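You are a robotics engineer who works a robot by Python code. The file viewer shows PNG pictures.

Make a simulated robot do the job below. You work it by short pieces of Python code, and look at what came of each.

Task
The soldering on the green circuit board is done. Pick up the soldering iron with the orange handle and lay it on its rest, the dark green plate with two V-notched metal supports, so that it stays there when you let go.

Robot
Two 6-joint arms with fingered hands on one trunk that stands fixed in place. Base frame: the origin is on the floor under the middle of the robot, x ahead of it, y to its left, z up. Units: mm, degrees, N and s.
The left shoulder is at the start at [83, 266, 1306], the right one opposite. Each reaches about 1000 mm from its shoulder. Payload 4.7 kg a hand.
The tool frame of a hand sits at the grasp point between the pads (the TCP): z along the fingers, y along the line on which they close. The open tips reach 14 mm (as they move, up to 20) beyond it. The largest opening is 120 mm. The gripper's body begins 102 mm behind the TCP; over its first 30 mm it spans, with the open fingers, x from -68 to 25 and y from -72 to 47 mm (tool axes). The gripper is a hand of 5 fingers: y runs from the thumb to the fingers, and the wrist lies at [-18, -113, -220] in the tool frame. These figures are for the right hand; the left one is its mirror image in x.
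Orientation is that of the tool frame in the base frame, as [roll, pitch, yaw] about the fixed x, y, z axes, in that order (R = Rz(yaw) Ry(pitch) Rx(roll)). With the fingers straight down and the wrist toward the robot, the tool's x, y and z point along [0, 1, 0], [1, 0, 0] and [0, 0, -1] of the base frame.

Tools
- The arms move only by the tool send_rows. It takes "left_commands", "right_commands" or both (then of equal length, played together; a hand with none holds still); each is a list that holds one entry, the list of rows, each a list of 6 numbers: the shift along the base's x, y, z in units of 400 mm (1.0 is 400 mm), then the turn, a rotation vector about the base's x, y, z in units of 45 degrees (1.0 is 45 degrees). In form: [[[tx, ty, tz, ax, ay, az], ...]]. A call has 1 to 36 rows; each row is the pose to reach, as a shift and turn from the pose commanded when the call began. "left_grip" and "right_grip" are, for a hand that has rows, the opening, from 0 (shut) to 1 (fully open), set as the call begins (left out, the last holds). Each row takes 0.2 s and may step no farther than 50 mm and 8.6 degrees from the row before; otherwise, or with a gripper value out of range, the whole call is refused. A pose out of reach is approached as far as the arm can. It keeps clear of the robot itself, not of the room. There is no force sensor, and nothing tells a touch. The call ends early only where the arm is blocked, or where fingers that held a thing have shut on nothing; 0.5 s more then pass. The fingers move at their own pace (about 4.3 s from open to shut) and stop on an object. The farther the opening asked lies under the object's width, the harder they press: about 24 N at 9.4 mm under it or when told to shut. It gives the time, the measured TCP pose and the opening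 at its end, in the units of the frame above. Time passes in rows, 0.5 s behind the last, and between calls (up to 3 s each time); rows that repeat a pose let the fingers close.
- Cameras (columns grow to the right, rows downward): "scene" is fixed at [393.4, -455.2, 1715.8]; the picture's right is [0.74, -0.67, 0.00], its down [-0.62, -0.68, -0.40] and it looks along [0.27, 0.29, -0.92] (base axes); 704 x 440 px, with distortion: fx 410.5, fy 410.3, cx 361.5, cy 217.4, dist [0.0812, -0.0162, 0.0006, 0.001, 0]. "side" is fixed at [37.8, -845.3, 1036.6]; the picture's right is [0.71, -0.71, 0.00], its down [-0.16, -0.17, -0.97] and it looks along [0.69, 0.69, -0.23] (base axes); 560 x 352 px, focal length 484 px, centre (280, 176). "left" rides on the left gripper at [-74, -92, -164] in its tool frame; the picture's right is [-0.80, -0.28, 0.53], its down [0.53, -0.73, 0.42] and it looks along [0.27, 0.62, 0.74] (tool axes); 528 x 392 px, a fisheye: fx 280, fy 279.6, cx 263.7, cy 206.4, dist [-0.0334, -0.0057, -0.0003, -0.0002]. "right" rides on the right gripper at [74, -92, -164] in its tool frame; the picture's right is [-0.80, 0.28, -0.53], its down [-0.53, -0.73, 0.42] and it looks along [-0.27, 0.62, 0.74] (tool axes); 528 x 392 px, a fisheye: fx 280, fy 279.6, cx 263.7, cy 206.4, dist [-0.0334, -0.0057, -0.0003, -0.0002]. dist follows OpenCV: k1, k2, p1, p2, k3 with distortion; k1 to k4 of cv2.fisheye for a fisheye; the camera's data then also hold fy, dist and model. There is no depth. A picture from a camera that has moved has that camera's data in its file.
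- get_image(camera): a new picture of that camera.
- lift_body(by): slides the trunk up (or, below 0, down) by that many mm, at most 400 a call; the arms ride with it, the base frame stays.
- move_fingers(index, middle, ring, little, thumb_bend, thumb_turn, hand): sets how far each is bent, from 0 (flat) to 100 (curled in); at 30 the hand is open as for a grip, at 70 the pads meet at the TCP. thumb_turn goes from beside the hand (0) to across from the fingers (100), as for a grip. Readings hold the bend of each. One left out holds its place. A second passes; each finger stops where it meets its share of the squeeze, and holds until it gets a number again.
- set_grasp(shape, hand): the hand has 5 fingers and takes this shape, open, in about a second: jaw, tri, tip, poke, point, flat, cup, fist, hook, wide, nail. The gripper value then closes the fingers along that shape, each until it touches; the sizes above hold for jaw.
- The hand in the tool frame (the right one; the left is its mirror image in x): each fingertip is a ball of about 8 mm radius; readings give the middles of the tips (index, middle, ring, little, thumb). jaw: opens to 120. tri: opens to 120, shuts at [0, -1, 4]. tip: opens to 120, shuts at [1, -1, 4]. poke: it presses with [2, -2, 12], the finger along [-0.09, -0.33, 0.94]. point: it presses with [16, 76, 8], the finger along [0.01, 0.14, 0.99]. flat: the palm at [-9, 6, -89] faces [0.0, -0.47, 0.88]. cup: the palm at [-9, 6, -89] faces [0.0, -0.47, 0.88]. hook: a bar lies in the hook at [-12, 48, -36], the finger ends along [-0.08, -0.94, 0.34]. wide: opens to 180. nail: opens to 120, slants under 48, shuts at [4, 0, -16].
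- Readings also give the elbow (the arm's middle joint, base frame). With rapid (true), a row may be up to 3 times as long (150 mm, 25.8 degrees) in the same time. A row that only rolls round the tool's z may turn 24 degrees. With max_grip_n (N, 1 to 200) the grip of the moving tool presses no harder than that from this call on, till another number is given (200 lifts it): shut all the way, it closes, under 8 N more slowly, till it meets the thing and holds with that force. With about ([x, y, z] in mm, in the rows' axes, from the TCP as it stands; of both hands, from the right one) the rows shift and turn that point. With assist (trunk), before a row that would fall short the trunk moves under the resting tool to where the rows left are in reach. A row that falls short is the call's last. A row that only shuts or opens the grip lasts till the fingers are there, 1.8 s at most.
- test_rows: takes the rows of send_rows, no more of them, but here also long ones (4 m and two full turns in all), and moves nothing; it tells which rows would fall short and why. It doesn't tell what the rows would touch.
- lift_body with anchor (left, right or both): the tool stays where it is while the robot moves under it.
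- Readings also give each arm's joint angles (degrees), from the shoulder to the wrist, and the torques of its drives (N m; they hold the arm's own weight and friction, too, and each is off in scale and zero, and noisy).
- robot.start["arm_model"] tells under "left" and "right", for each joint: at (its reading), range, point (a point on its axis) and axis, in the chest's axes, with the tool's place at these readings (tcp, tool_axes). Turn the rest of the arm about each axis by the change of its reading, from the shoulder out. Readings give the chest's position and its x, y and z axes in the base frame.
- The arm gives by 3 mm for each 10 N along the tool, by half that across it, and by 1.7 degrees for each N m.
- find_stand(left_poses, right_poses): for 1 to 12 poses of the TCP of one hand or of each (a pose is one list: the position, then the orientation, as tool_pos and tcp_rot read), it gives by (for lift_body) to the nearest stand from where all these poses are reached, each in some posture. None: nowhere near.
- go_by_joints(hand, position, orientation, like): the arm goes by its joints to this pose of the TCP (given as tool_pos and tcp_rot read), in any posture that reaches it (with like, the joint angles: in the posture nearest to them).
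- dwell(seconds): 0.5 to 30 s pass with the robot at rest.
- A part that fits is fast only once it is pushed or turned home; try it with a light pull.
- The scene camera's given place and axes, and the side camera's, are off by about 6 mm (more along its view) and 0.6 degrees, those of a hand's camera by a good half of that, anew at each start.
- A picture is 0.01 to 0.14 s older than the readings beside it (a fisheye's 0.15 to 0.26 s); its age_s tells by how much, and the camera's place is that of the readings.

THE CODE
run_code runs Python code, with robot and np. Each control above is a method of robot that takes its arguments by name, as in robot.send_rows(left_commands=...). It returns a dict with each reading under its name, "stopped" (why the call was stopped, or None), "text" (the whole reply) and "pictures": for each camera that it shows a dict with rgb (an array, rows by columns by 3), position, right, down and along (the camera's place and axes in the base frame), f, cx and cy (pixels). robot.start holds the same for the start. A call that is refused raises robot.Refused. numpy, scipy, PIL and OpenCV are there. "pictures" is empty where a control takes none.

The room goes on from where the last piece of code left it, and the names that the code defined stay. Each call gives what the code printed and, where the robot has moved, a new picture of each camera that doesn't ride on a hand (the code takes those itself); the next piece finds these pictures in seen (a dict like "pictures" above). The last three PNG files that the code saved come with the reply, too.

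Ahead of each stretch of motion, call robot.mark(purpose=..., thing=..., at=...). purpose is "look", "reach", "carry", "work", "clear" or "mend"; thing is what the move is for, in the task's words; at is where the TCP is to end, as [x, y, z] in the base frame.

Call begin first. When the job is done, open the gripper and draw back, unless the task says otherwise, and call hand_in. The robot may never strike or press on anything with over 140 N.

Request:
begin()

```text
The code runs in /workdir/runs/start0.
time: 0.0
left_tool_pos: [729.3, 264.5, 957.8]
left_tcp_rot: [-179.8, 0.1, 90.0]
left_finger_gap: 119.7
left_shape: jaw
left_bend: [30.0, 30.0, 30.0, 30.0, 30.0, 97.0]
left_fingertips: [[-6.9, 68.2, 4.6], [12.9, 68.5, 4.6], [33.0, 68.9, 0.5], [51.5, 67.0, -22.5], [0.0, -68.4, 2.1]]
left_joint angles: [35.3, 14.5, 0.0, 98.9, 11.0, -95.8, 11.6]
left_joint torques: [37.3, 8.49, -2.7, 11.27, -0.29, 1.9, 0.13]
left_elbow: [356.6, 346.5, 983.8]
right_tool_pos: [350.2, -437.6, 905.0]
right_tcp_rot: [-179.9, -0.1, 90.0]
right_finger_gap: 119.7
right_shape: jaw
right_bend: [30.0, 30.0, 30.0, 30.0, 30.0, 97.0]
right_fingertips: [[7.6, 67.9, 4.1], [-13.1, 67.8, 4.4], [-33.7, 69.0, 0.2], [-51.0, 66.3, -21.8], [-0.3, -69.6, 3.1]]
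right_joint angles: [-24.9, 61.1, 0.0, 143.9, 30.9, -67.1, 42.1]
right_joint torques: [1.46, 23.79, -2.01, 5.51, -0.78, 0.93, 0.06]
right_elbow: [-38.1, -636.6, 1112.4]
trunk travel left (down, up): [-778.0, 162.0]
chest position: [2.6, -1.2, 1300.5]
chest axes: [[1.0, 0.0002, -0.0028], [-0.0002, 1.0, 0.0012], [0.0028, -0.0012, 1.0]]
at 0 s; pictures: scene, side
```

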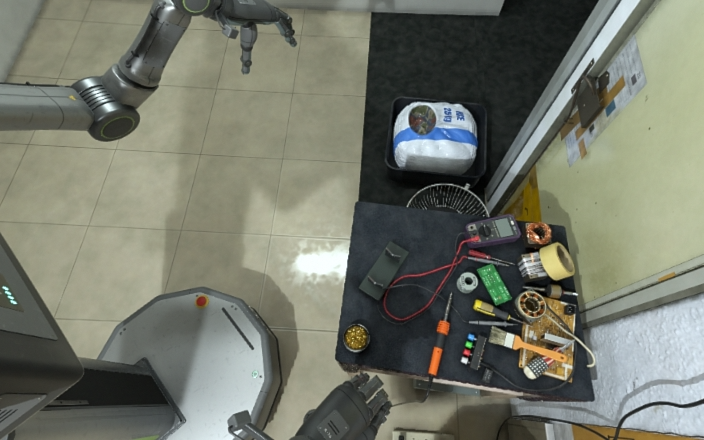

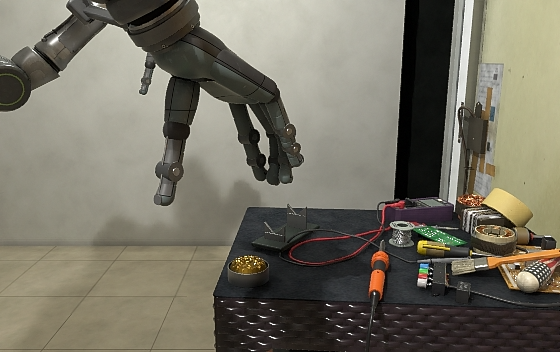

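```python
import cv2, json
from PIL import Image
print(robot.start.keys())
print(robot.start['arm_model'])
P={}
for c in ['scene','side','right','left']:
    r=robot.get_image(camera=c)
    p=r['pictures'][c]; P[c]=p
    print(c,{k:(v if k!='rgb' else v.shape) for k,v in p.items()})
    Image.fromarray(p['rgb']).save(f'{c}0.png')
def crop(p,box,s,name):
    im=Image.fromarray(p['rgb']).crop(box); im=im.resize((im.width*s,im.height*s),Image.BICUBIC); im.save(name)
crop(P['scene'],(330,190,610,430),4,'a.png')
crop(P['side'],(200,170,560,352),4,'b.png')
crop(P['right'],(0,0,528,392),2,'c.png')
```

```text
dict_keys(['stopped', 'text', 'time', 'left_tool_pos', 'left_tcp_rot', 'left_finger_gap', 'left_shape', 'left_bend', 'left_fingertips', 'left_joint angles', 'left_joint torques', 'left_elbow', 'right_tool_pos', 'right_tcp_rot', 'right_finger_gap', 'right_shape', 'right_bend', 'right_fingertips', 'right_joint angles', 'right_joint torques', 'right_elbow', 'trunk travel left (down, up)', 'chest position', 'chest axes', 'pictures', 'arm_model'])
{'left': {'at': [35.32, 14.49, 0.0, 98.89, 10.99, -95.77, 11.57], 'range': [[-66.0, 170.0], [-23.0, 147.0], [0.0, 0.0], [2.0, 144.0], [-164.0, 164.0], [-115.0, 115.0], [-172.0, 172.0]], 'point': [[66.3, 192.8, 0.3], [79.2, 267.1, 4.2], [153.5, 292.1, -97.2], [353.1, 344.8, -315.6], [450.4, 329.5, -268.2], [608.9, 285.6, -119.6], [642.2, 285.5, -163.3]], 'axis': [[0.0008, -0.9557, -0.2944], [0.8144, -0.1702, 0.5549], [0.0, 0.0, 0.0], [-0.0265, -0.9659, -0.2574], [-0.7149, 0.1983, -0.6705], [-0.1592, -0.9799, -0.12], [-0.6055, 0.0009, 0.7958]], 'slides': [False, False, False, False, False, False, False], 'tcp': [723.3, 267.4, -339.3], 'tool_axes': [[-0.0004, 1.0, -0.0015], [1.0, 0.0004, 0.0047], [0.0047, -0.0015, -1.0]]}, 'right': {'at':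 [-24.87, 61.11, 0.0, 143.88, 30.93, -67.12, 42.11], 'range': [[-66.0, 170.0], [-23.0, 147.0], [0.0, 0.0], [2.0, 144.0], [-164.0, 164.0], [-115.0, 115.0], [-172.0, 172.0]], 'point': [[66.3, -189.7, 0.7], [56.9, -264.7, 2.8], [18.3, -374.4, -50.9], [-42.5, -634.3, -189.1], [56.8, -589.4, -196.8], [229.6, -452.4, -173.8], [262.9, -452.4, -217.6]], 'axis': [[-0.0008, -0.955, 0.2966], [-0.9084, 0.1247, 0.3991], [0.0, 0.0, 0.0], [0.2894, -0.5012, 0.8155], [0.7792, 0.6182, 0.1034], [0.534, -0.7412, 0.4068], [0.6052, -0.0009, -0.7961]], 'slides': [False, False, False, False, False, False, False], 'tcp': [343.9, -434.8, -393.7], 'tool_axes': [[-0.0003, 1.0, -0.0014], [1.0, 0.0003, 0.0042], [0.0042, -0.0014, -1.0]]}}
scene {'position': array([ 393.4, -455.2, 1715.8]), 'right': array([ 0.7401, -0.6725,  0.    ]), 'down': array([-0.6168, -0.6788, -0.3985]), 'along': array([ 0.268 ,  0.2949, -0.9172]), 'f': 410.5, 'cx': 361.5, 'cy': 217.4, 'fy': 410.3, 'dist': array([ 0.0812, -0.0162,  0.0006,  0.001 ,  0.    ]), 'model': 'radial', 'age_s': 0.11, 'rgb': (440, 704, 3)}
side {'position': array([  37.8, -845.3, 1036.6]), 'right': array([ 0.7089, -0.7053,  0.    ]), 'down': array([-0.1646, -0.1654, -0.9724]), 'along': array([ 0.6858,  0.6894, -0.2334]), 'f': 483.6, 'cx': 280.0, 'cy': 176.0, 'age_s': 0.1, 'rgb': (352, 560, 3)}
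right {'position': array([ 256.3, -363. , 1067. ]), 'right': array([ 0.2809, -0.8044,  0.5234]), 'down': array([-0.7332, -0.5318, -0.4238]), 'along': array([ 0.6193, -0.2647, -0.7392]), 'f': 280.0, 'cx': 263.7, 'cy': 206.4, 'fy': 279.6, 'dist': array([-0.0334, -0.0057, -0.0003, -0.0002]), 'model': 'fisheye', 'age_s': 0.224, 'rgb': (392, 528, 3)}
left {'position': array([ 634.8,  192. , 1123.5]), 'right': array([-0.2797, -0.8037, -0.5252]), 'down': array([-0.7334,  0.5318, -0.4233]), 'along': array([ 0.6195,  0.2668, -0.7382]), 'f': 280.0, 'cx': 263.7, 'cy': 206.4, 'fy': 279.6, 'dist': array([-0.0334, -0.0057, -0.0003, -0.0002]), 'model': 'fisheye', 'age_s': 0.226, 'rgb': (392, 528, 3)}
at 0 s; pictures: a.png, b.png, c.png
```

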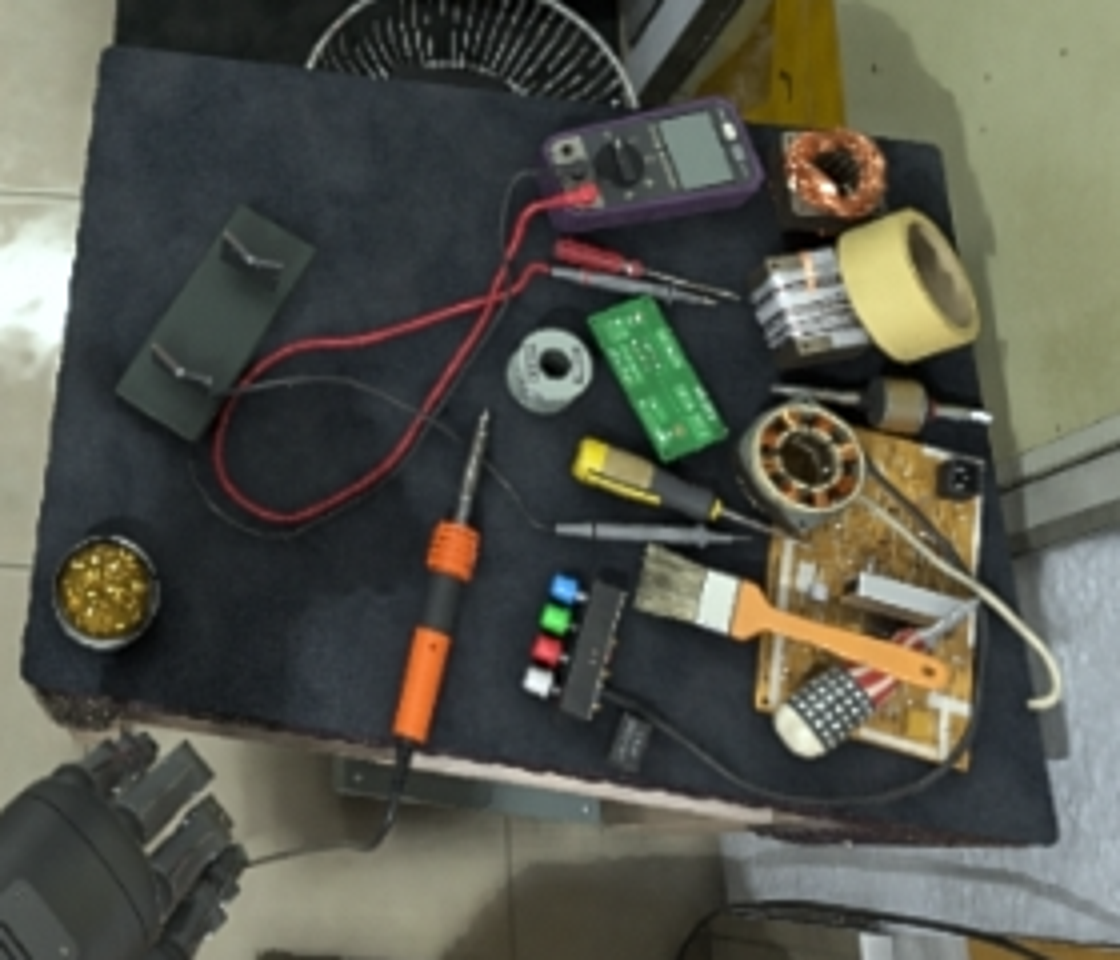

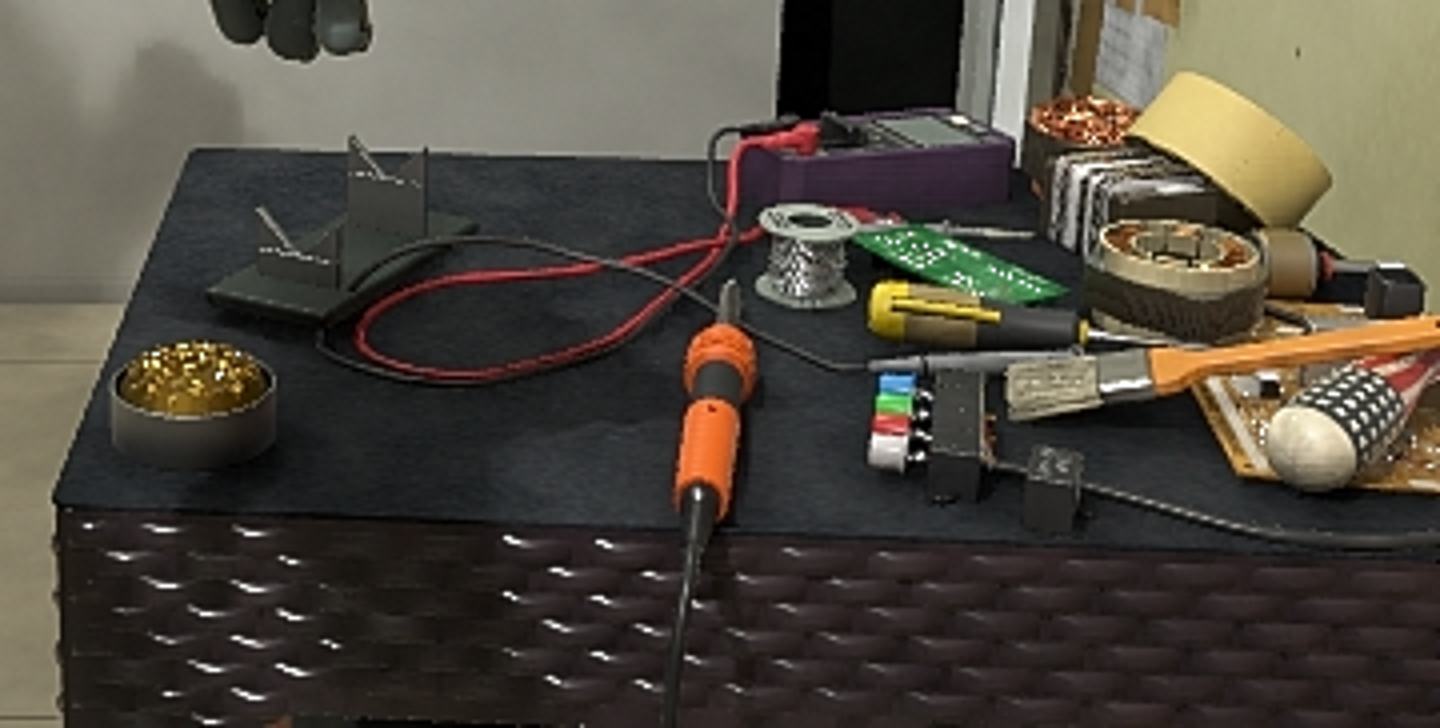

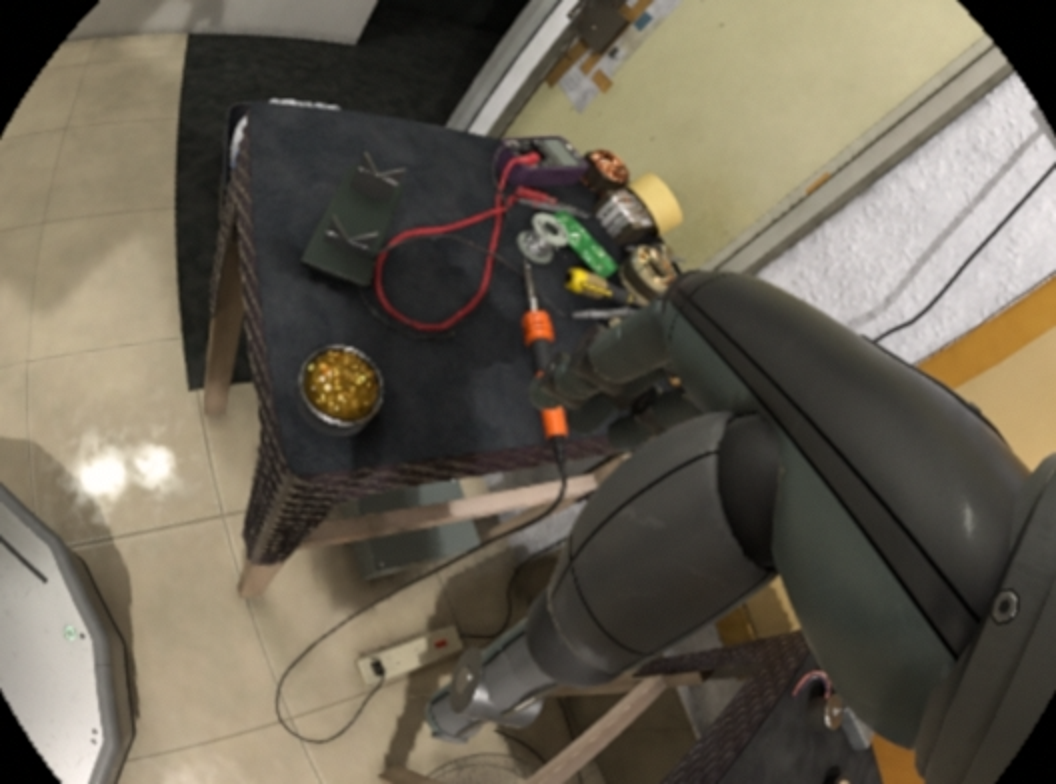

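```python
from PIL import ImageDraw
def crop(p,box,s,name,gam=0.7,grid=10,pts=None):
    a=(255*(p['rgb']/255.)**gam).astype(np.uint8)
    im=Image.fromarray(a).crop(box); im=im.resize((im.width*s,im.height*s),Image.BICUBIC)
    d=ImageDraw.Draw(im)
    if grid:
        for x in range((box[0]//grid+1)*grid,box[2],grid):
            X=(x-box[0]+.5)*s; d.line([X,0,X,8],fill='yellow'); d.text((X+2,8),str(x),fill='yellow')
            for y in range((box[1]//grid+1)*grid,box[3],grid):
                Y=(y-box[1]+.5)*s; d.ellipse([X-1,Y-1,X+1,Y+1],fill='cyan')
        for y in range((box[1]//grid+1)*grid,box[3],grid):
            Y=(y-box[1]+.5)*s; d.line([0,Y,8,Y],fill='yellow'); d.text((10,Y-4),str(y),fill='yellow')
    if pts is not None:
        for u,v in pts:
            X=(u-box[0]+.5)*s;Y=(v-box[1]+.5)*s; d.ellipse([X-2,Y-2,X+2,Y+2],fill='magenta')
    im.save(name)
def ray(p,u,v):
    K=np.array([[p['f'],0,p['cx']],[0,p.get('fy',p['f']),p['cy']],[0,0,1.]])
    pt=np.array([[[u,v]]],float)
    m=p.get('model')
    if m=='fisheye': n=cv2.fisheye.undistortPoints(pt,K,np.array(p['dist'],float))[0,0]
    elif m: n=cv2.undistortPoints(pt,K,np.array(p['dist'],float))[0,0]
    else: n=[(u-p['cx'])/p['f'],(v-p['cy'])/p['f']]
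    d=n[0]*p['right']+n[1]*p['down']+p['along']
    return np.array(p['position'],float),d/np.linalg.norm(d)
def proj(p,X):
    X=np.atleast_2d(np.array(X,float))-p['position']
    c=np.stack([X@p['right'],X@p['down'],X@p['along']],1)
    K=np.array([[p['f'],0,p['cx']],[0,p.get('fy',p['f']),p['cy']],[0,0,1.]])
    m=p.get('model')
    if m=='fisheye': o=cv2.fisheye.projectPoints(c[None],np.zeros(3),np.zeros(3),K,np.array(p['dist'],float))[0][0]
    else: o=cv2.projectPoints(c,np.zeros(3),np.zeros(3),K,np.array(p['dist'],float) if m else None)[0][:,0]
    return o
def tri(obs):
    A=np.zeros((3,3));b=np.zeros(3)
    for p,u,v in obs:
        o,d=ray(p,u,v); M=np.eye(3)-np.outer(d,d); A+=M;b+=M@o
    X=np.linalg.solve(A,b)
    return X.round(1),[ (proj(p,X)[0]-[u,v]).round(1).tolist() for p,u,v in obs]
def onz(p,u,v,z):
    o,d=ray(p,u,v); return (o+d*(z-o[2])/d[2]).round(1)
crop(P['scene'],(350,232,420,308),13,'a.png')
crop(P['side'],(243,195,330,260),12,'b.png')
crop(P['right'],(140,65,215,150),12,'c.png')
```

```text
at 0 s; pictures: a.png, b.png, c.png
```

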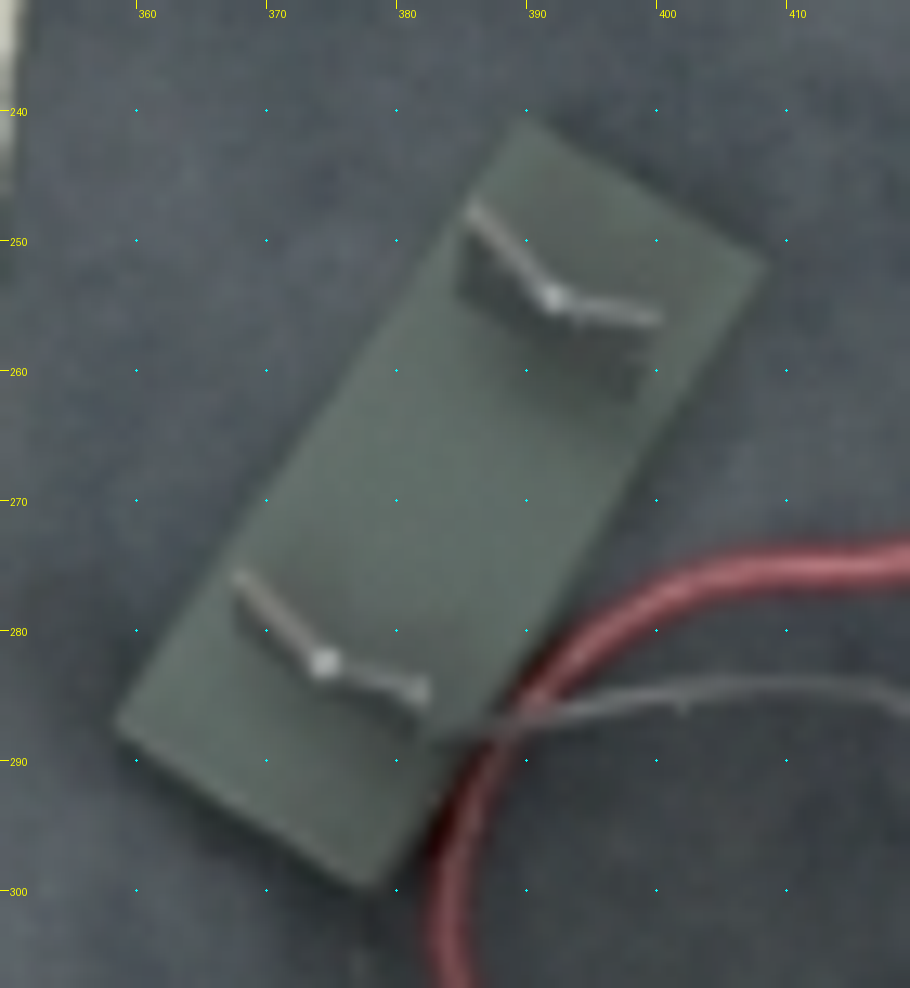

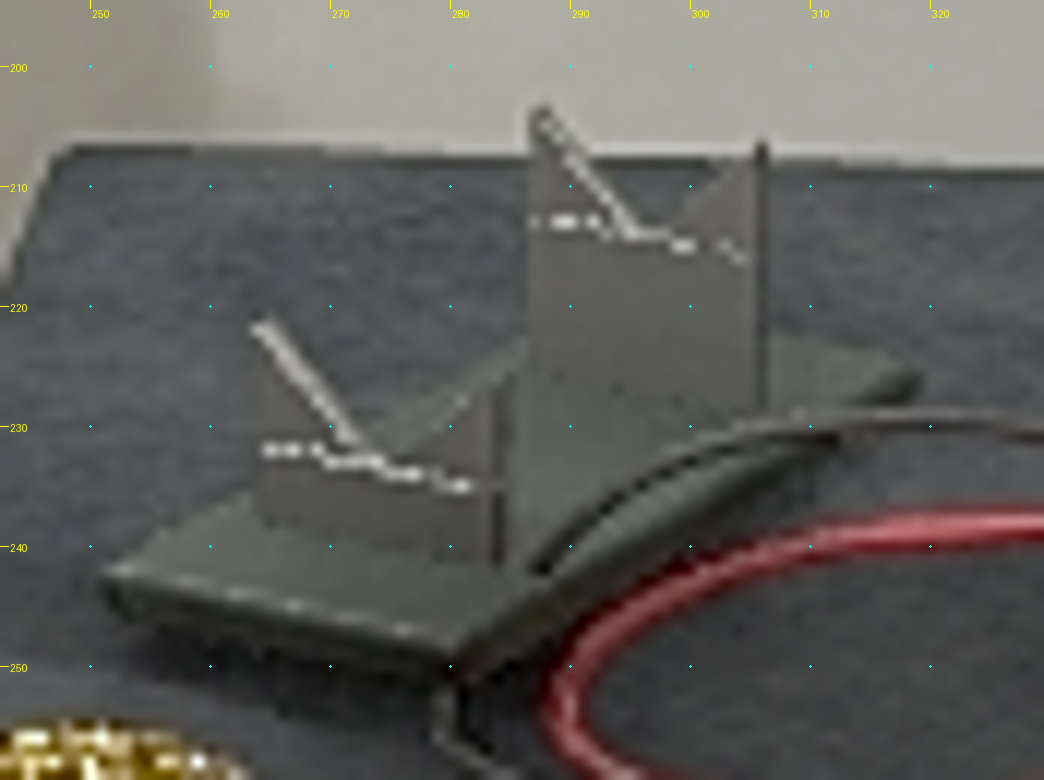

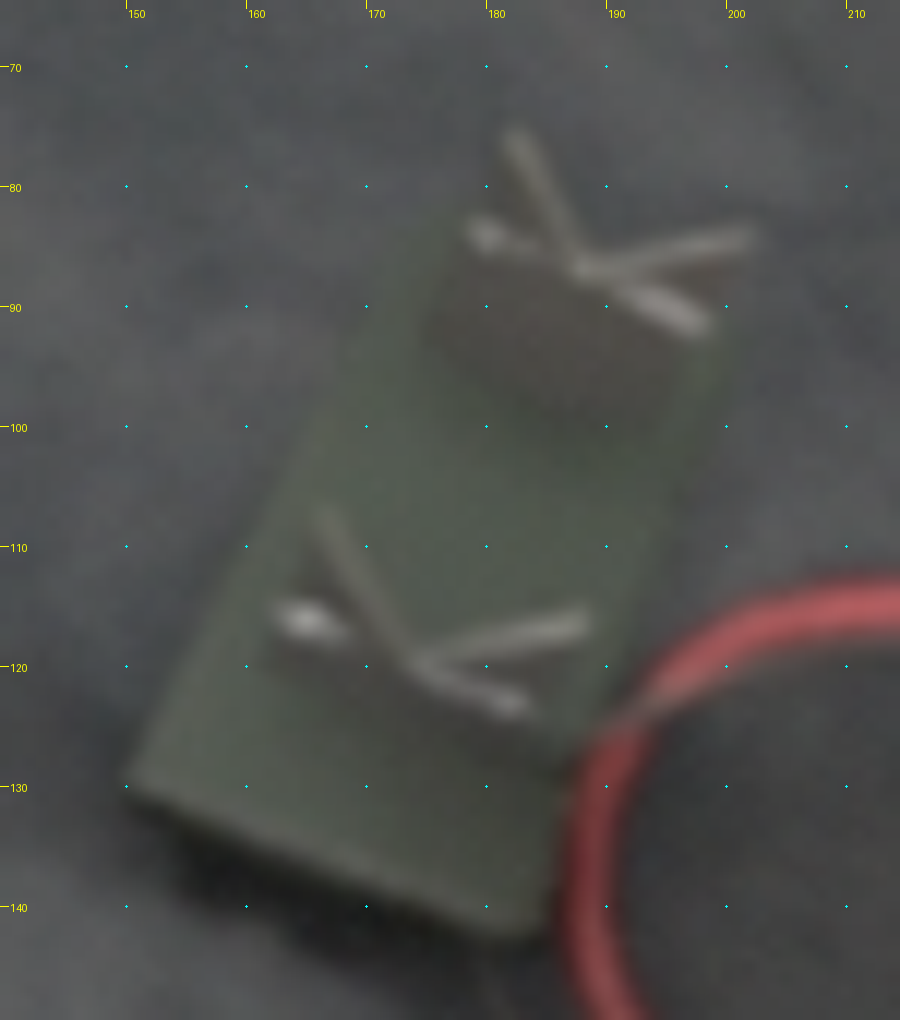

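```python
crop(P['scene'],(405,282,485,410),8,'a.png')
crop(P['side'],(345,230,425,340),9,'b.png')
crop(P['right'],(235,120,315,250),8,'c.png')
```

```text
at 0 s; pictures: a.png, b.png, c.png
```

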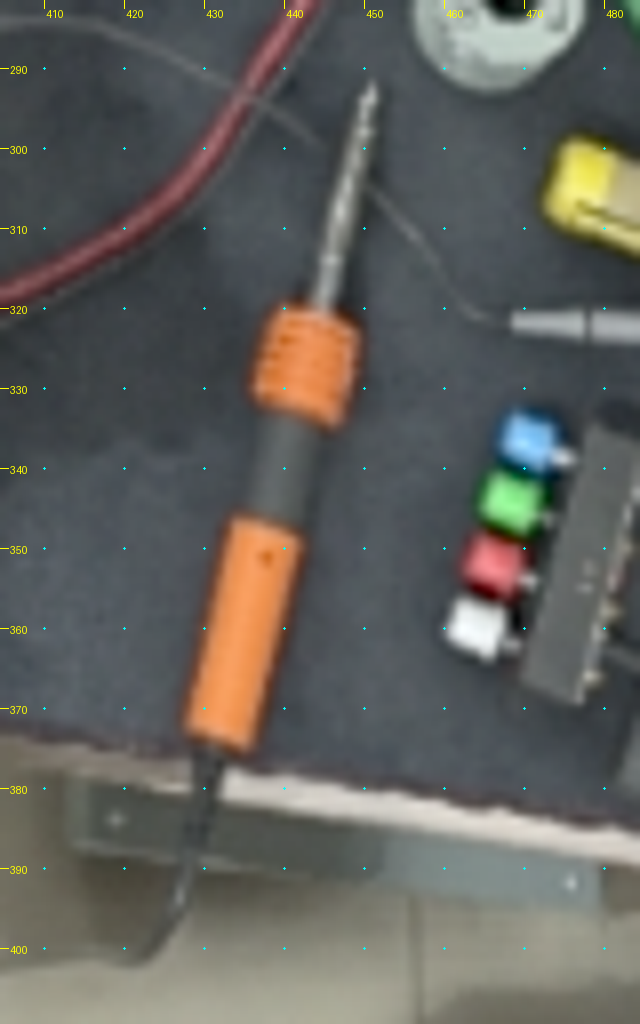

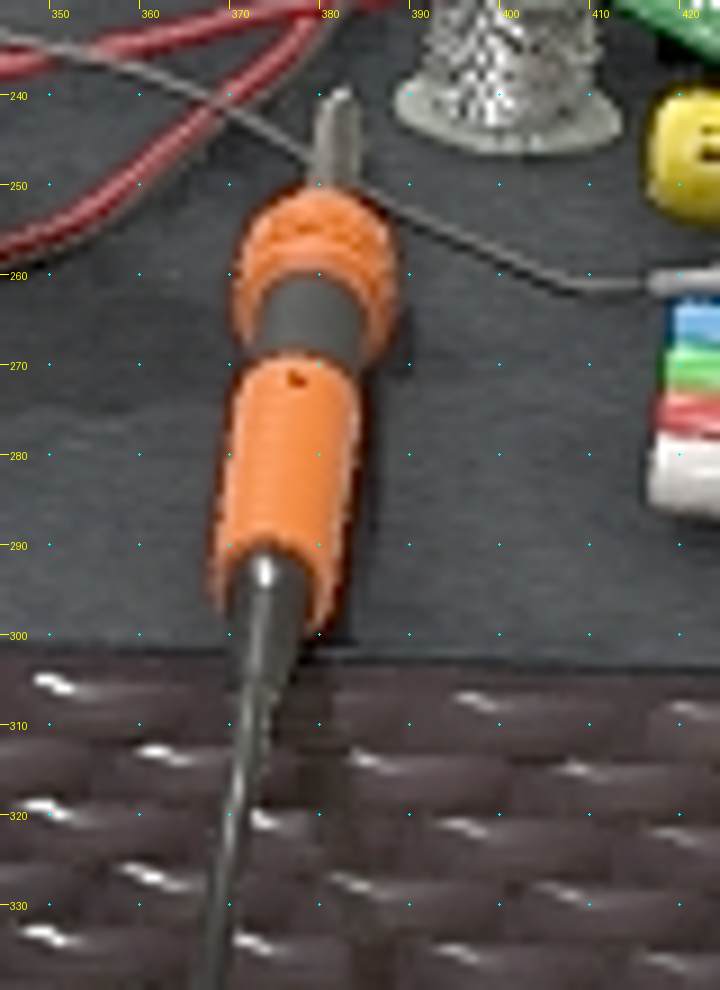

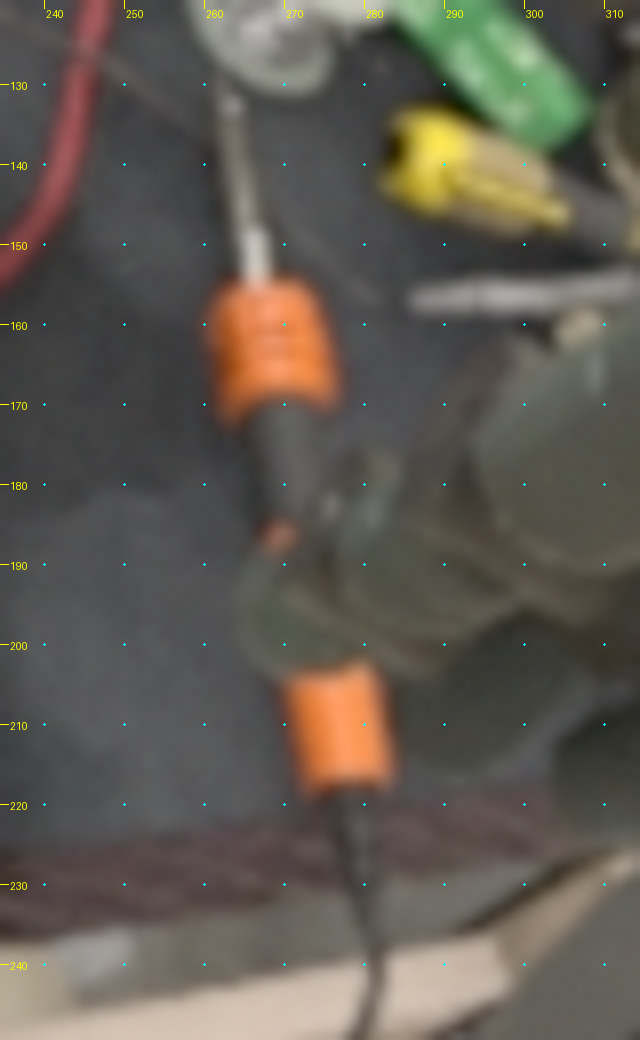

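```python
S,D,Rr=P['scene'],P['side'],P['right']
F={
'hiV':[(392.1,254.5),(295.5,214),(188.3,87)],
'hiL':[(385.7,247.4),(287.3,203.3),(182.3,75.5)],
'hiR':[(400.2,256),(305.7,206.3),(202.3,84)],
'loV':[(374.5,282.5),(273.3,233),(174.3,120)],
'loL':[(367.7,275.6),(264,221.2),(166.2,106.8)],
'loR':[(382.3,284.7),(284,224.8),(188.5,116.2)],
'pNL':[(358.2,287.3),(251,242.2),(149.6,129.8)],
'pNR':[(378.3,300.5),(280.3,248.3),(183.5,143.2)],
'pFR':[(408.6,251.6),(319.3,225.2),None],
'tip':[(451.2,291.5),(382.5,239.3),(262.7,128.5)],
'butt':[(431.3,374.3),(374.3,295.5),(278,217.5)],
'dot':[(437.8,351),(377.5,271.5),None],
'probe':[(468.3,321.5),(416.5,261),(285.8,157)],
'tabNL':[(335.5,359.5),(213.5,294),(146,237)],
'tabFL':[(356,201.5),(247.5,207),(124.5,51.5)],
}
X={}
for k,v in F.items():
    ob=[(p,*uv) for p,uv in zip((S,D,Rr),v) if uv]
    X[k],e=tri(ob); print(k,X[k],e,' SD',tri(ob[:2])[0], 'DR',tri(ob[1:])[0] if len(ob)>2 else '')
```

```text
hiV [ 658.2 -264.7  756.9] [[-2.9, -0.6], [0.9, 2.0], [3.4, -1.2]]  SD [ 657.8 -268.5  762. ] DR [ 653.4 -263.1  758.7]
hiL [ 655.  -245.3  774. ] [[-2.5, -0.5], [0.5, 2.0], [3.4, -1.3]]  SD [ 654.8 -249.1  779. ] DR [ 651.2 -243.9  775.3]
hiR [ 665.2 -283.7  774.3] [[-2.9, -0.7], [1.1, 2.1], [3.4, -1.2]]  SD [ 664.6 -287.4  779.5] DR [ 660.3 -282.   776. ]
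loV [ 580.5 -286.1  745.8] [[-2.7, -0.1], [1.0, 2.1], [3.1, -2.0]]  SD [ 581.2 -288.7  750.3] DR [ 574.4 -286.   748.8]
loL [ 577.1 -265.8  763.3] [[-2.6, -0.4], [0.7, 1.9], [3.4, -1.4]]  SD [ 577.5 -269.   767.5] DR [ 572.9 -264.7  765.1]
loR [ 587.5 -304.4  763.3] [[-2.9, -0.5], [0.9, 2.2], [3.7, -1.5]]  SD [ 587.7 -307.8  768.1] DR [ 583.  -302.9  765.2]
pNL [ 546.  -265.2  732.9] [[-2.8, -0.4], [0.1, 2.1], [4.2, -1.6]]  SD [ 546.9 -269.1  737.6] DR [ 542.4 -263.3  734.4]
pNR [ 560.3 -322.   733.9] [[-2.6, -0.3], [0.5, 2.3], [3.5, -1.9]]  SD [ 561.  -324.9  738.6] DR [ 555.9 -320.9  736.1]
pFR [ 702.8 -286.2  733.6] [[-1.2, -0.1], [1.6, -0.1]]  SD [ 702.8 -286.2  733.6] DR 
tip [ 704.6 -423.7  738.1] [[-2.3, -0.5], [1.2, 2.2], [2.3, -1.4]]  SD [ 704.  -425.5  743.1] DR [ 699.1 -422.2  740.1]
butt [ 539.6 -518.6  730.3] [[-1.8, -1.3], [0.3, 2.2], [2.8, -0.4]]  SD [ 538.6 -521.2  734.9] DR [ 539.1 -516.   730.2]
dot [ 582.1 -496.7  747. ] [[-1.2, -0.2], [1.9, -0.1]]  SD [ 582.1 -496.7  747. ] DR 
probe [ 687.3 -496.7  726.3] [[-2.2, -1.4], [0.4, 2.5], [3.0, -0.6]]  SD [ 685.4 -499.7  732.3] DR [ 686.5 -493.7  726.3]
tabNL [ 398.5 -353.4  723.5] [[-2.4, 0.2], [-0.4, 2.0], [4.0, -2.7]]  SD [ 400.8 -355.6  726.5] DR [ 395.3 -352.5  725.5]
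tabFL [697.8 -84.5 721.3] [[-3.4, -0.1], [0.9, 2.2], [3.6, -1.8]]  SD [698.3 -89.6 727.3] DR [688.1 -86.9 725.7]
at 0 s; pictures: none, as the robot has not moved
```

```python
from scipy.spatial.transform import Rotation as Rot
def RT(r,h='right'): return Rot.from_euler('xyz',r[h+'_tcp_rot'],degrees=True).as_matrix(),np.array(r[h+'_tool_pos'],float)
def tips(r,h='right'):
    R,t=RT(r,h); return np.array(r[h+'_fingertips'])@R.T+t
st=robot.start
tr,tl=tips(st),tips(st,'left')
print(proj(D,tr).round(1),proj(D,tl).round(1),proj(S,tr).round(1),proj(S,tl).round(1),proj(Rr,tr).round(1))
crop(D,(130,70,320,220),6,'a.png',pts=np.vstack([proj(D,tr),proj(D,tl)]))
crop(S,(215,5,315,85),10,'b.png',pts=proj(S,tl))
crop(S,(325,360,405,440),10,'c.png',pts=proj(S,tr))
print('bowl',tri([(S,356,337.5),(D,248,265),(Rr,170,192.5)]))
print('plug',onz(Rr,188,332,40),'loop',onz(Rr,138,350,3),onz(Rr,160,370,3))
print('white btn',tri([(S,464,360),(D,422,282)]),'blue',tri([(S,470.5,336.5),(D,424,266)]))
```

```text
[[260.5 176.6]
 [272.5 179.9]
 [285.8 179.3]
 [295.4 162.9]
 [163.6 199.8]] [[191.   91.9]
 [186.9  91.6]
 [182.8  89.8]
 [178.   81.1]
 [143.8  93.1]] [[362.3 376.9]
 [369.9 386.2]
 [378.3 395.1]
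 [384.5 404.5]
 [306.2 439.9]] [[287.8  41.9]
 [282.8  37.2]
 [277.5  31.1]
 [270.3  19.1]
 [240.   68.5]] [[278.  191.8]
 [296.2 204.9]
 [316.7 214.1]
 [346.9 216.5]
 [233.  352.6]]
bowl (array([ 463.8, -350.6,  744. ]), [[-2.5, -0.3], [-0.3, 2.4], [4.4, -2.2]])
plug [ 410.8 -630.1   40. ] loop [ 261.1 -492.6    3. ] [ 226.5 -596.2    3. ]
white btn (array([ 613.6, -548.6,  738.1]), [[-1.1, -0.3], [1.8, -0.1]]) blue (array([ 662. , -524.9,  739.2]), [[-1.2, -0.3], [1.7, -0.2]])
at 0 s; pictures: a.png, b.png, c.png
```

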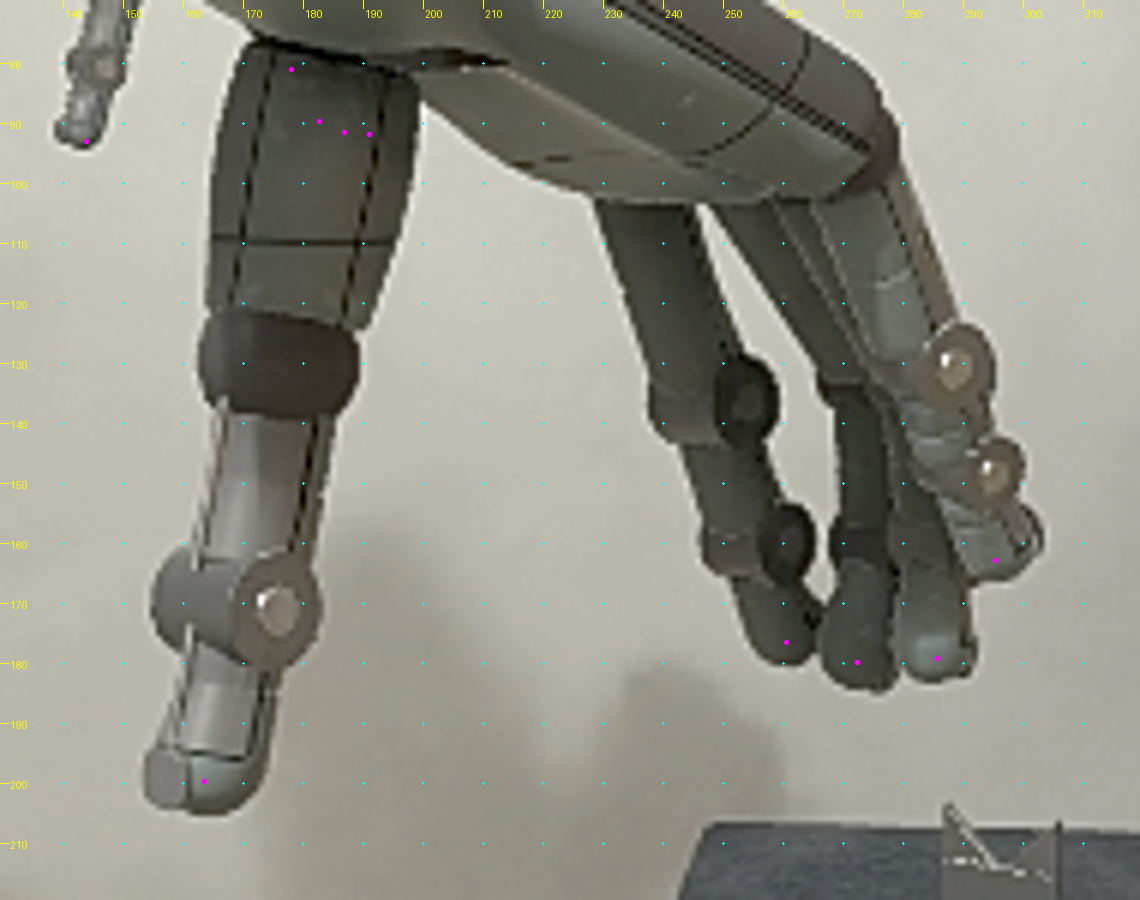

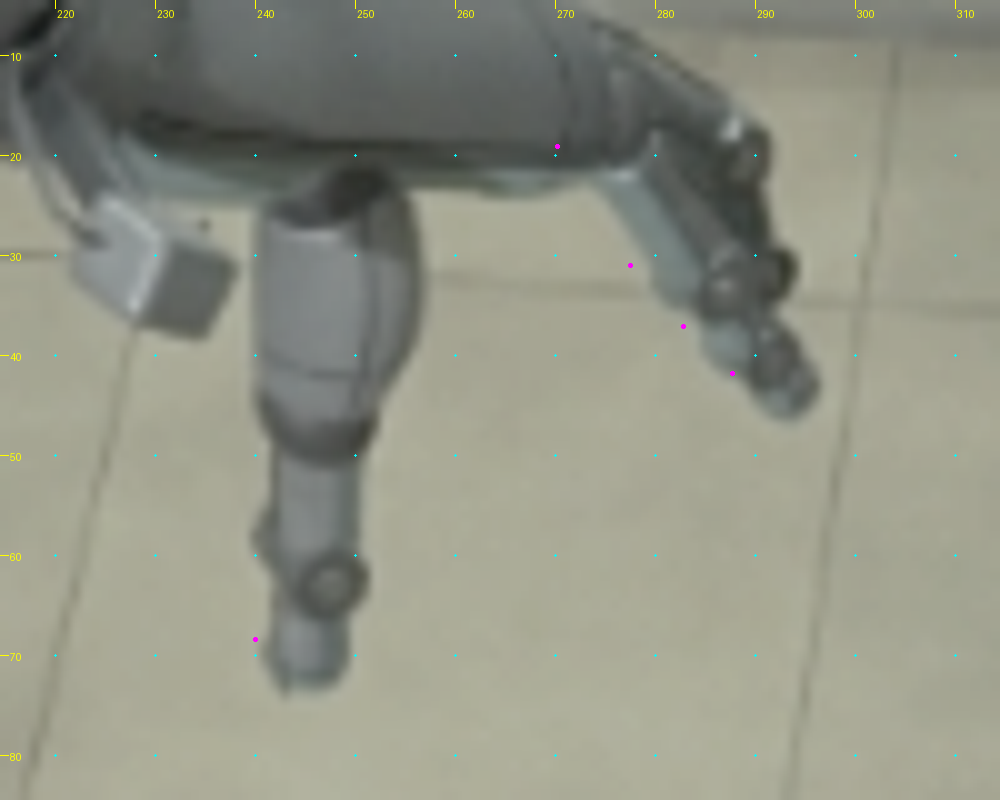

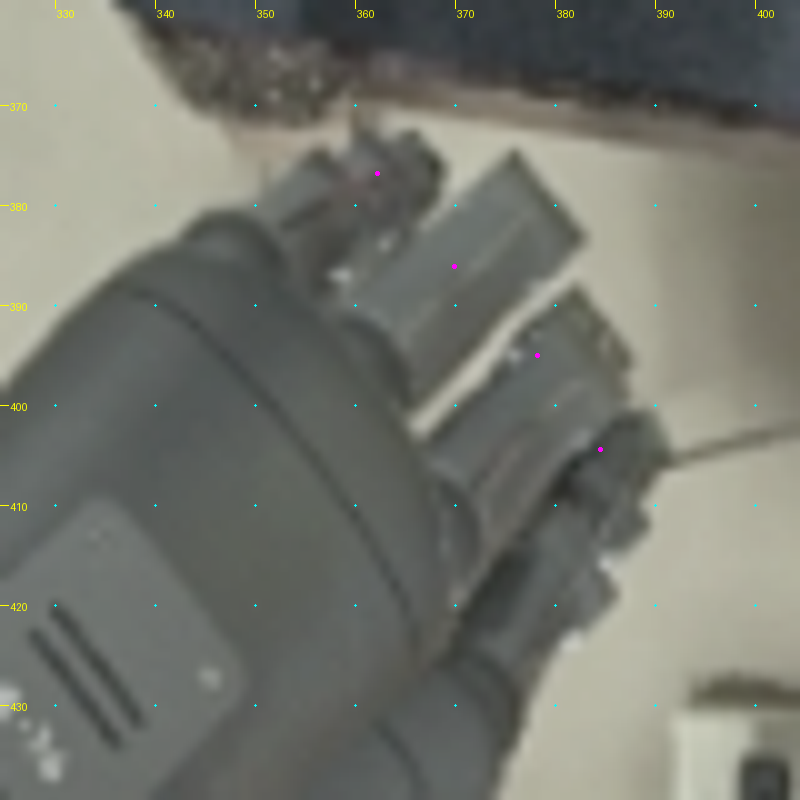

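```python
from scipy.optimize import least_squares
views={'S':(S,'scene'),'D':(D,'side'),'R0':(Rr,'right')}
OBS=[]
for k,v in F.items():
    for n,uv in zip(('S','D','R0'),v):
        if uv: OBS.append((n,k,uv,1.2 if k.startswith('tab') or k in('butt','tip') else 0.5))
KN=[('S',tl[0],(292.5,43),1),('S',tl[4],(245,69.5),1),('D',tr[0],(260,174.2),1),('D',tr[1],(272.3,178),1),('D',tr[2],(285,177),1),('D',tr[4],(164.5,197.5),1.2),('D',tl[4],(143.3,91),1)]
cams=['scene','side','right']
def adj(p,q):
    B=np.stack([p['right'],p['down'],p['along']],1); o=dict(p)
    o['position']=p['position']+B@q[:3]; B2=B@Rot.from_rotvec(np.radians(q[3:6])).as_matrix()
    o['right'],o['down'],o['along']=B2.T; return o
def BA():
    global Q,X
    names=sorted({o[1] for o in OBS})
    for n in names:
        if n not in X: X[n]=tri([(views[v][0],*uv) for v,k,uv,s in OBS if k==n])[0]
    sig=np.array([4,4,7,.4,.4,.4]*2+[2.2,2.2,3.5,.22,.22,.22])
    hv=[v for v in views if views[v][1]=='right']
    def res(x):
        q={c:x[6*i:6*i+6] for i,c in enumerate(cams)}
        e=x[18+3*len(names):].reshape(-1,6)
        V={n:adj(p,q[c]+(e[hv.index(n)] if n in hv else 0)) for n,(p,c) in views.items()}
        pts=dict(zip(names,x[18:18+3*len(names)].reshape(-1,3)))
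        r=[x[:18]/sig,(e/np.array([.4,.4,.4,.1,.1,.1])).ravel()]
        for n,k,uv,s in OBS: r.append((proj(V[n],pts[k])[0]-uv)/s)
        for n,Y,uv,s in KN: r.append((proj(V[n],Y)[0]-uv)/s)
        for a,b in (('hiL','hiR'),('loL','loR'),('pNL','pNR'),('pNR','pFR')): r.append([(pts[a][2]-pts[b][2])/1.5])
        return np.concatenate(r)
    s=least_squares(res,np.concatenate([np.zeros(18)]+[X[n] for n in names]+[np.zeros(6*len(hv))]),loss='soft_l1',f_scale=2)
    Q={c:s.x[6*i:6*i+6] for i,c in enumerate(cams)}
    sd=np.sqrt(np.diag(np.linalg.inv(s.jac.T@s.jac)))
    for i,n in enumerate(names): X[n]=s.x[18+3*i:21+3*i]; print(n,X[n].round(1),sd[18+3*i:21+3*i].round(1))
    print({c:q.round(2) for c,q in Q.items()},s.cost)
BA()
Sa=adj(S,Q['scene']);Da=adj(D,Q['side'])
u=(X['tip']-X['butt']);print(np.linalg.norm(u),np.degrees(np.arctan2(u[1],u[0])));u/=np.linalg.norm(u)
w=X['hiV']-X['loV'];print(w,np.degrees(np.arctan2(w[1],w[0])))
crop(S,(405,282,485,410),8,'a.png',pts=proj(Sa,[X['butt']+u*s for s in range(0,200,10)]))
def Rz(yaw): return Rot.from_euler('xyz',[180,0,yaw],degrees=True).as_matrix()
def row(R0,t0,R1,t1): return list((np.array(t1)-t0)/400)+list(np.degrees(Rot.from_matrix(R1@R0.T).as_rotvec())/45)
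R0,t0=RT(st)
g=X['butt']+u*80
print(robot.test_rows(right_commands=[[row(R0,t0,Rz(30),g+[0,0,80]),row(R0,t0,Rz(30),g),row(R0,t0,Rz(30),g+[0,0,70]),row(R0,t0,Rz(15),[608,-278,800]),row(R0,t0,Rz(15),[608,-278,760]),row(R0,t0,Rz(15),[580,-278,900])]])['text'])
```

```text
butt [ 539.9 -518.7  729.7] [2.8 2.2 2.6]
dot [ 582.3 -494.5  742.1] [2.5 2.  2.1]
hiL [ 654.9 -244.7  773.9] [2.1 2.  1.8]
hiR [ 664.9 -283.   774.1] [2.2 2.  1.8]
hiV [ 658.  -263.9  756.7] [2.2 2.  2. ]
loL [ 577.  -265.2  762.9] [1.9 1.9 1.7]
loR [ 587.2 -303.8  763. ] [2.  1.9 1.7]
loV [ 580.  -285.8  745.6] [2.1 2.  1.8]
pFR [ 702.8 -282.6  729.4] [2.5 2.2 2.3]
pNL [ 546.1 -264.2  732.1] [1.9 2.  1.8]
pNR [ 560.8 -321.2  732.4] [2.  1.9 1.8]
probe [ 687.6 -496.6  726.1] [2.6 2.  2.3]
tabFL [698.1 -82.7 720.3] [3.8 3.8 3.7]
tabNL [ 398.2 -353.1  722.3] [2.2 2.2 2.5]
tip [ 704.  -423.4  738.2] [3.5 2.4 3.1]
{'scene': array([-1.85, -0.78, -3.72,  0.04, -0.34, -0.35]), 'side': array([-0.39,  0.81, -1.64, -0.19,  0.07,  0.04]), 'right': array([ 2.65, -1.54,  0.38,  0.05,  0.2 ,  0.16])} 13.655248184545023
189.98461056667614 30.123675228142037
[78.0368682  21.83511105 11.07145812] 15.631889015456903
right hand would fall short: row 6 (row 6: joint 5 at its end (1 is at the shoulder); short by 13.0 mm and 0.0 degrees; the last pose is in reach with the trunk moved by 50.0 mm; with assist the robot looks for a place from which the rows are in reach)
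right fingertips at the last pose, as now bent (base frame): [[602.0, -340.0, 897.0], [583.0, -346.0, 896.0], [564.0, -352.0, 901.0], [546.0, -354.0, 923.0], [560.0, -210.0, 897.0]]
at 0 s; pictures: scene, side, a.png
```

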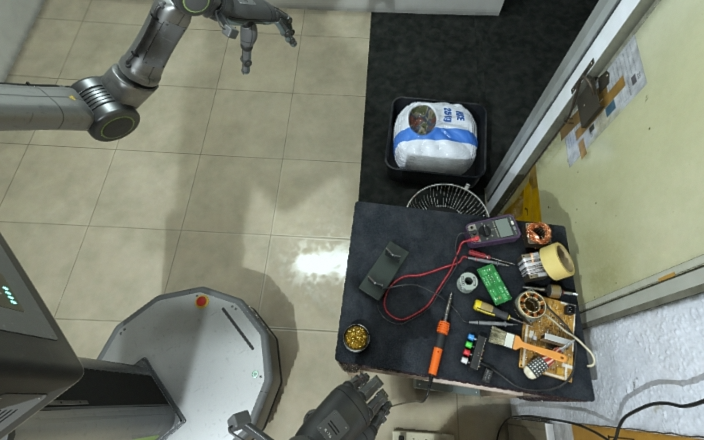

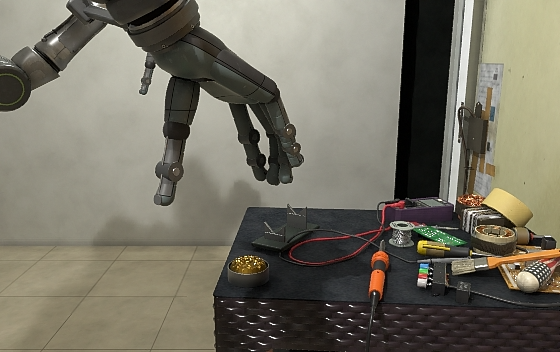

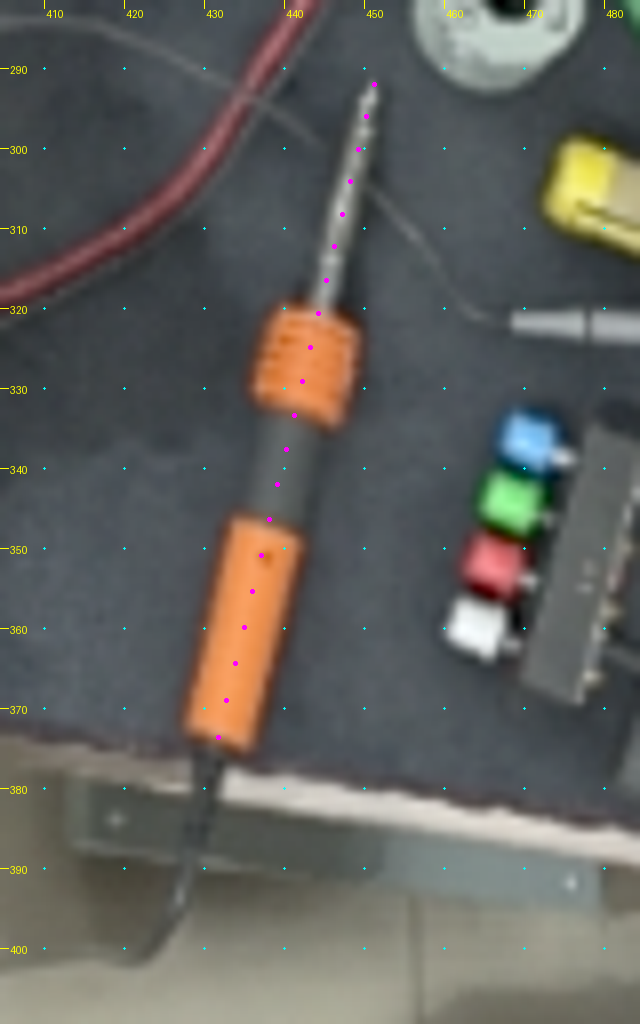

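```python
from scipy.spatial.transform import Slerp
from scipy.interpolate import PchipInterpolator, CubicSpline
cmd={'R':R0.copy(),'t':t0.copy()}
def show(r):
    for k in ['stopped','time','right_tool_pos','right_tcp_rot','right_finger_gap','right_bend','right_fingertips','right_joint angles','right_joint torques','right_elbow','chest position']: print(k,r.get(k))
def ease(n): 
    s=np.arange(1,n+1)/n; return (1-np.cos(np.pi*s))/2
def bez(ctrl,s):
    c=np.array(ctrl,float)
    while len(c)>1: c=c[:-1]*(1-s)+c[1:]*s
    return c[0]
def path(ctrl,R1,n,rs=(0,1)):
    sl=Slerp([0,1],Rot.from_matrix([cmd['R'],R1]))
    return [(sl(np.clip((s-rs[0])/(rs[1]-rs[0]),0,1)).as_matrix(),bez([cmd['t']]+list(ctrl),s)) for s in ease(n)]
def rows(ps): return [[float(x) for x in row(cmd['R'],cmd['t'],R,t)] for R,t in ps]
def go(ps,**kw):
    r=robot.send_rows(right_commands=[rows(ps)],**kw)
    cmd['R'],cmd['t']=ps[-1][0].copy(),np.array(ps[-1][1],float); show(r); return r
g=X['butt']+u*74
pre=g+[0,0,62]
ps=path([g+[-40,10,150],pre],Rz(30.1),14)
tx=robot.test_rows(right_commands=[rows(ps)])['text'];print(tx)
if 'fall short' not in tx.split('\n')[0] or 'no row' in tx:
    robot.mark(purpose='reach',thing='soldering iron with the orange handle',at=[float(x) for x in (g+[0,0,4]).round(1)])
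    r=robot.set_grasp(shape='tri',hand='right'); show(r)
    r=go(ps,right_grip=0.37)
    R1=robot.get_image(camera='right')['pictures']['right']
    crop(R1,(0,0,528,392),2,'a.png',grid=0)
```

```text
every row is in reach
right fingertips at the last pose, as now bent (base frame): [[642.0, -535.0, 792.0], [624.0, -545.0, 791.0], [608.0, -556.0, 796.0], [591.0, -564.0, 818.0], [567.0, -420.0, 792.0]]
stopped None
time 0.9
right_tool_pos [350.4, -437.8, 904.9]
right_tcp_rot [-179.9, -0.1, 90.0]
right_finger_gap 118.4
right_bend [31.0, 30.0, 94.0, 92.0, 31.0, 97.0]
right_fingertips [[10.0, 67.7, 4.7], [-11.4, 67.4, 4.8], [-30.2, -9.7, -63.2], [-43.3, -11.7, -66.2], [-0.1, -69.4, 2.4]]
right_joint angles [-24.8, 61.1, 0.0, 143.8, 31.0, -67.1, 42.1]
right_joint torques [1.49, 23.48, -2.09, 5.46, -0.7, 0.82, 0.04]
right_elbow [-38.1, -636.6, 1112.4]
chest position [2.5, -1.2, 1300.5]
stopped None
time 5.0
right_tool_pos [601.5, -480.9, 795.5]
right_tcp_rot [-179.9, 0.0, 30.0]
right_finger_gap 44.5
right_bend [55.0, 55.0, 95.0, 96.0, 55.0, 100.0]
right_fingertips [[10.2, 31.2, 5.1], [-10.1, 31.0, 5.2], [-28.7, -8.9, -64.7], [-42.4, -10.3, -73.4], [-0.4, -31.8, 3.7]]
right_joint angles [14.4, 22.0, 0.0, 98.3, -10.4, -94.5, 59.9]
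right_joint torques [23.07, 15.63, -1.92, 8.55, -1.02, 0.56, 0.05]
right_elbow [211.6, -420.5, 923.7]
chest position [4.6, -0.2, 1301.9]
at 5 s; pictures: scene, side, a.png
```

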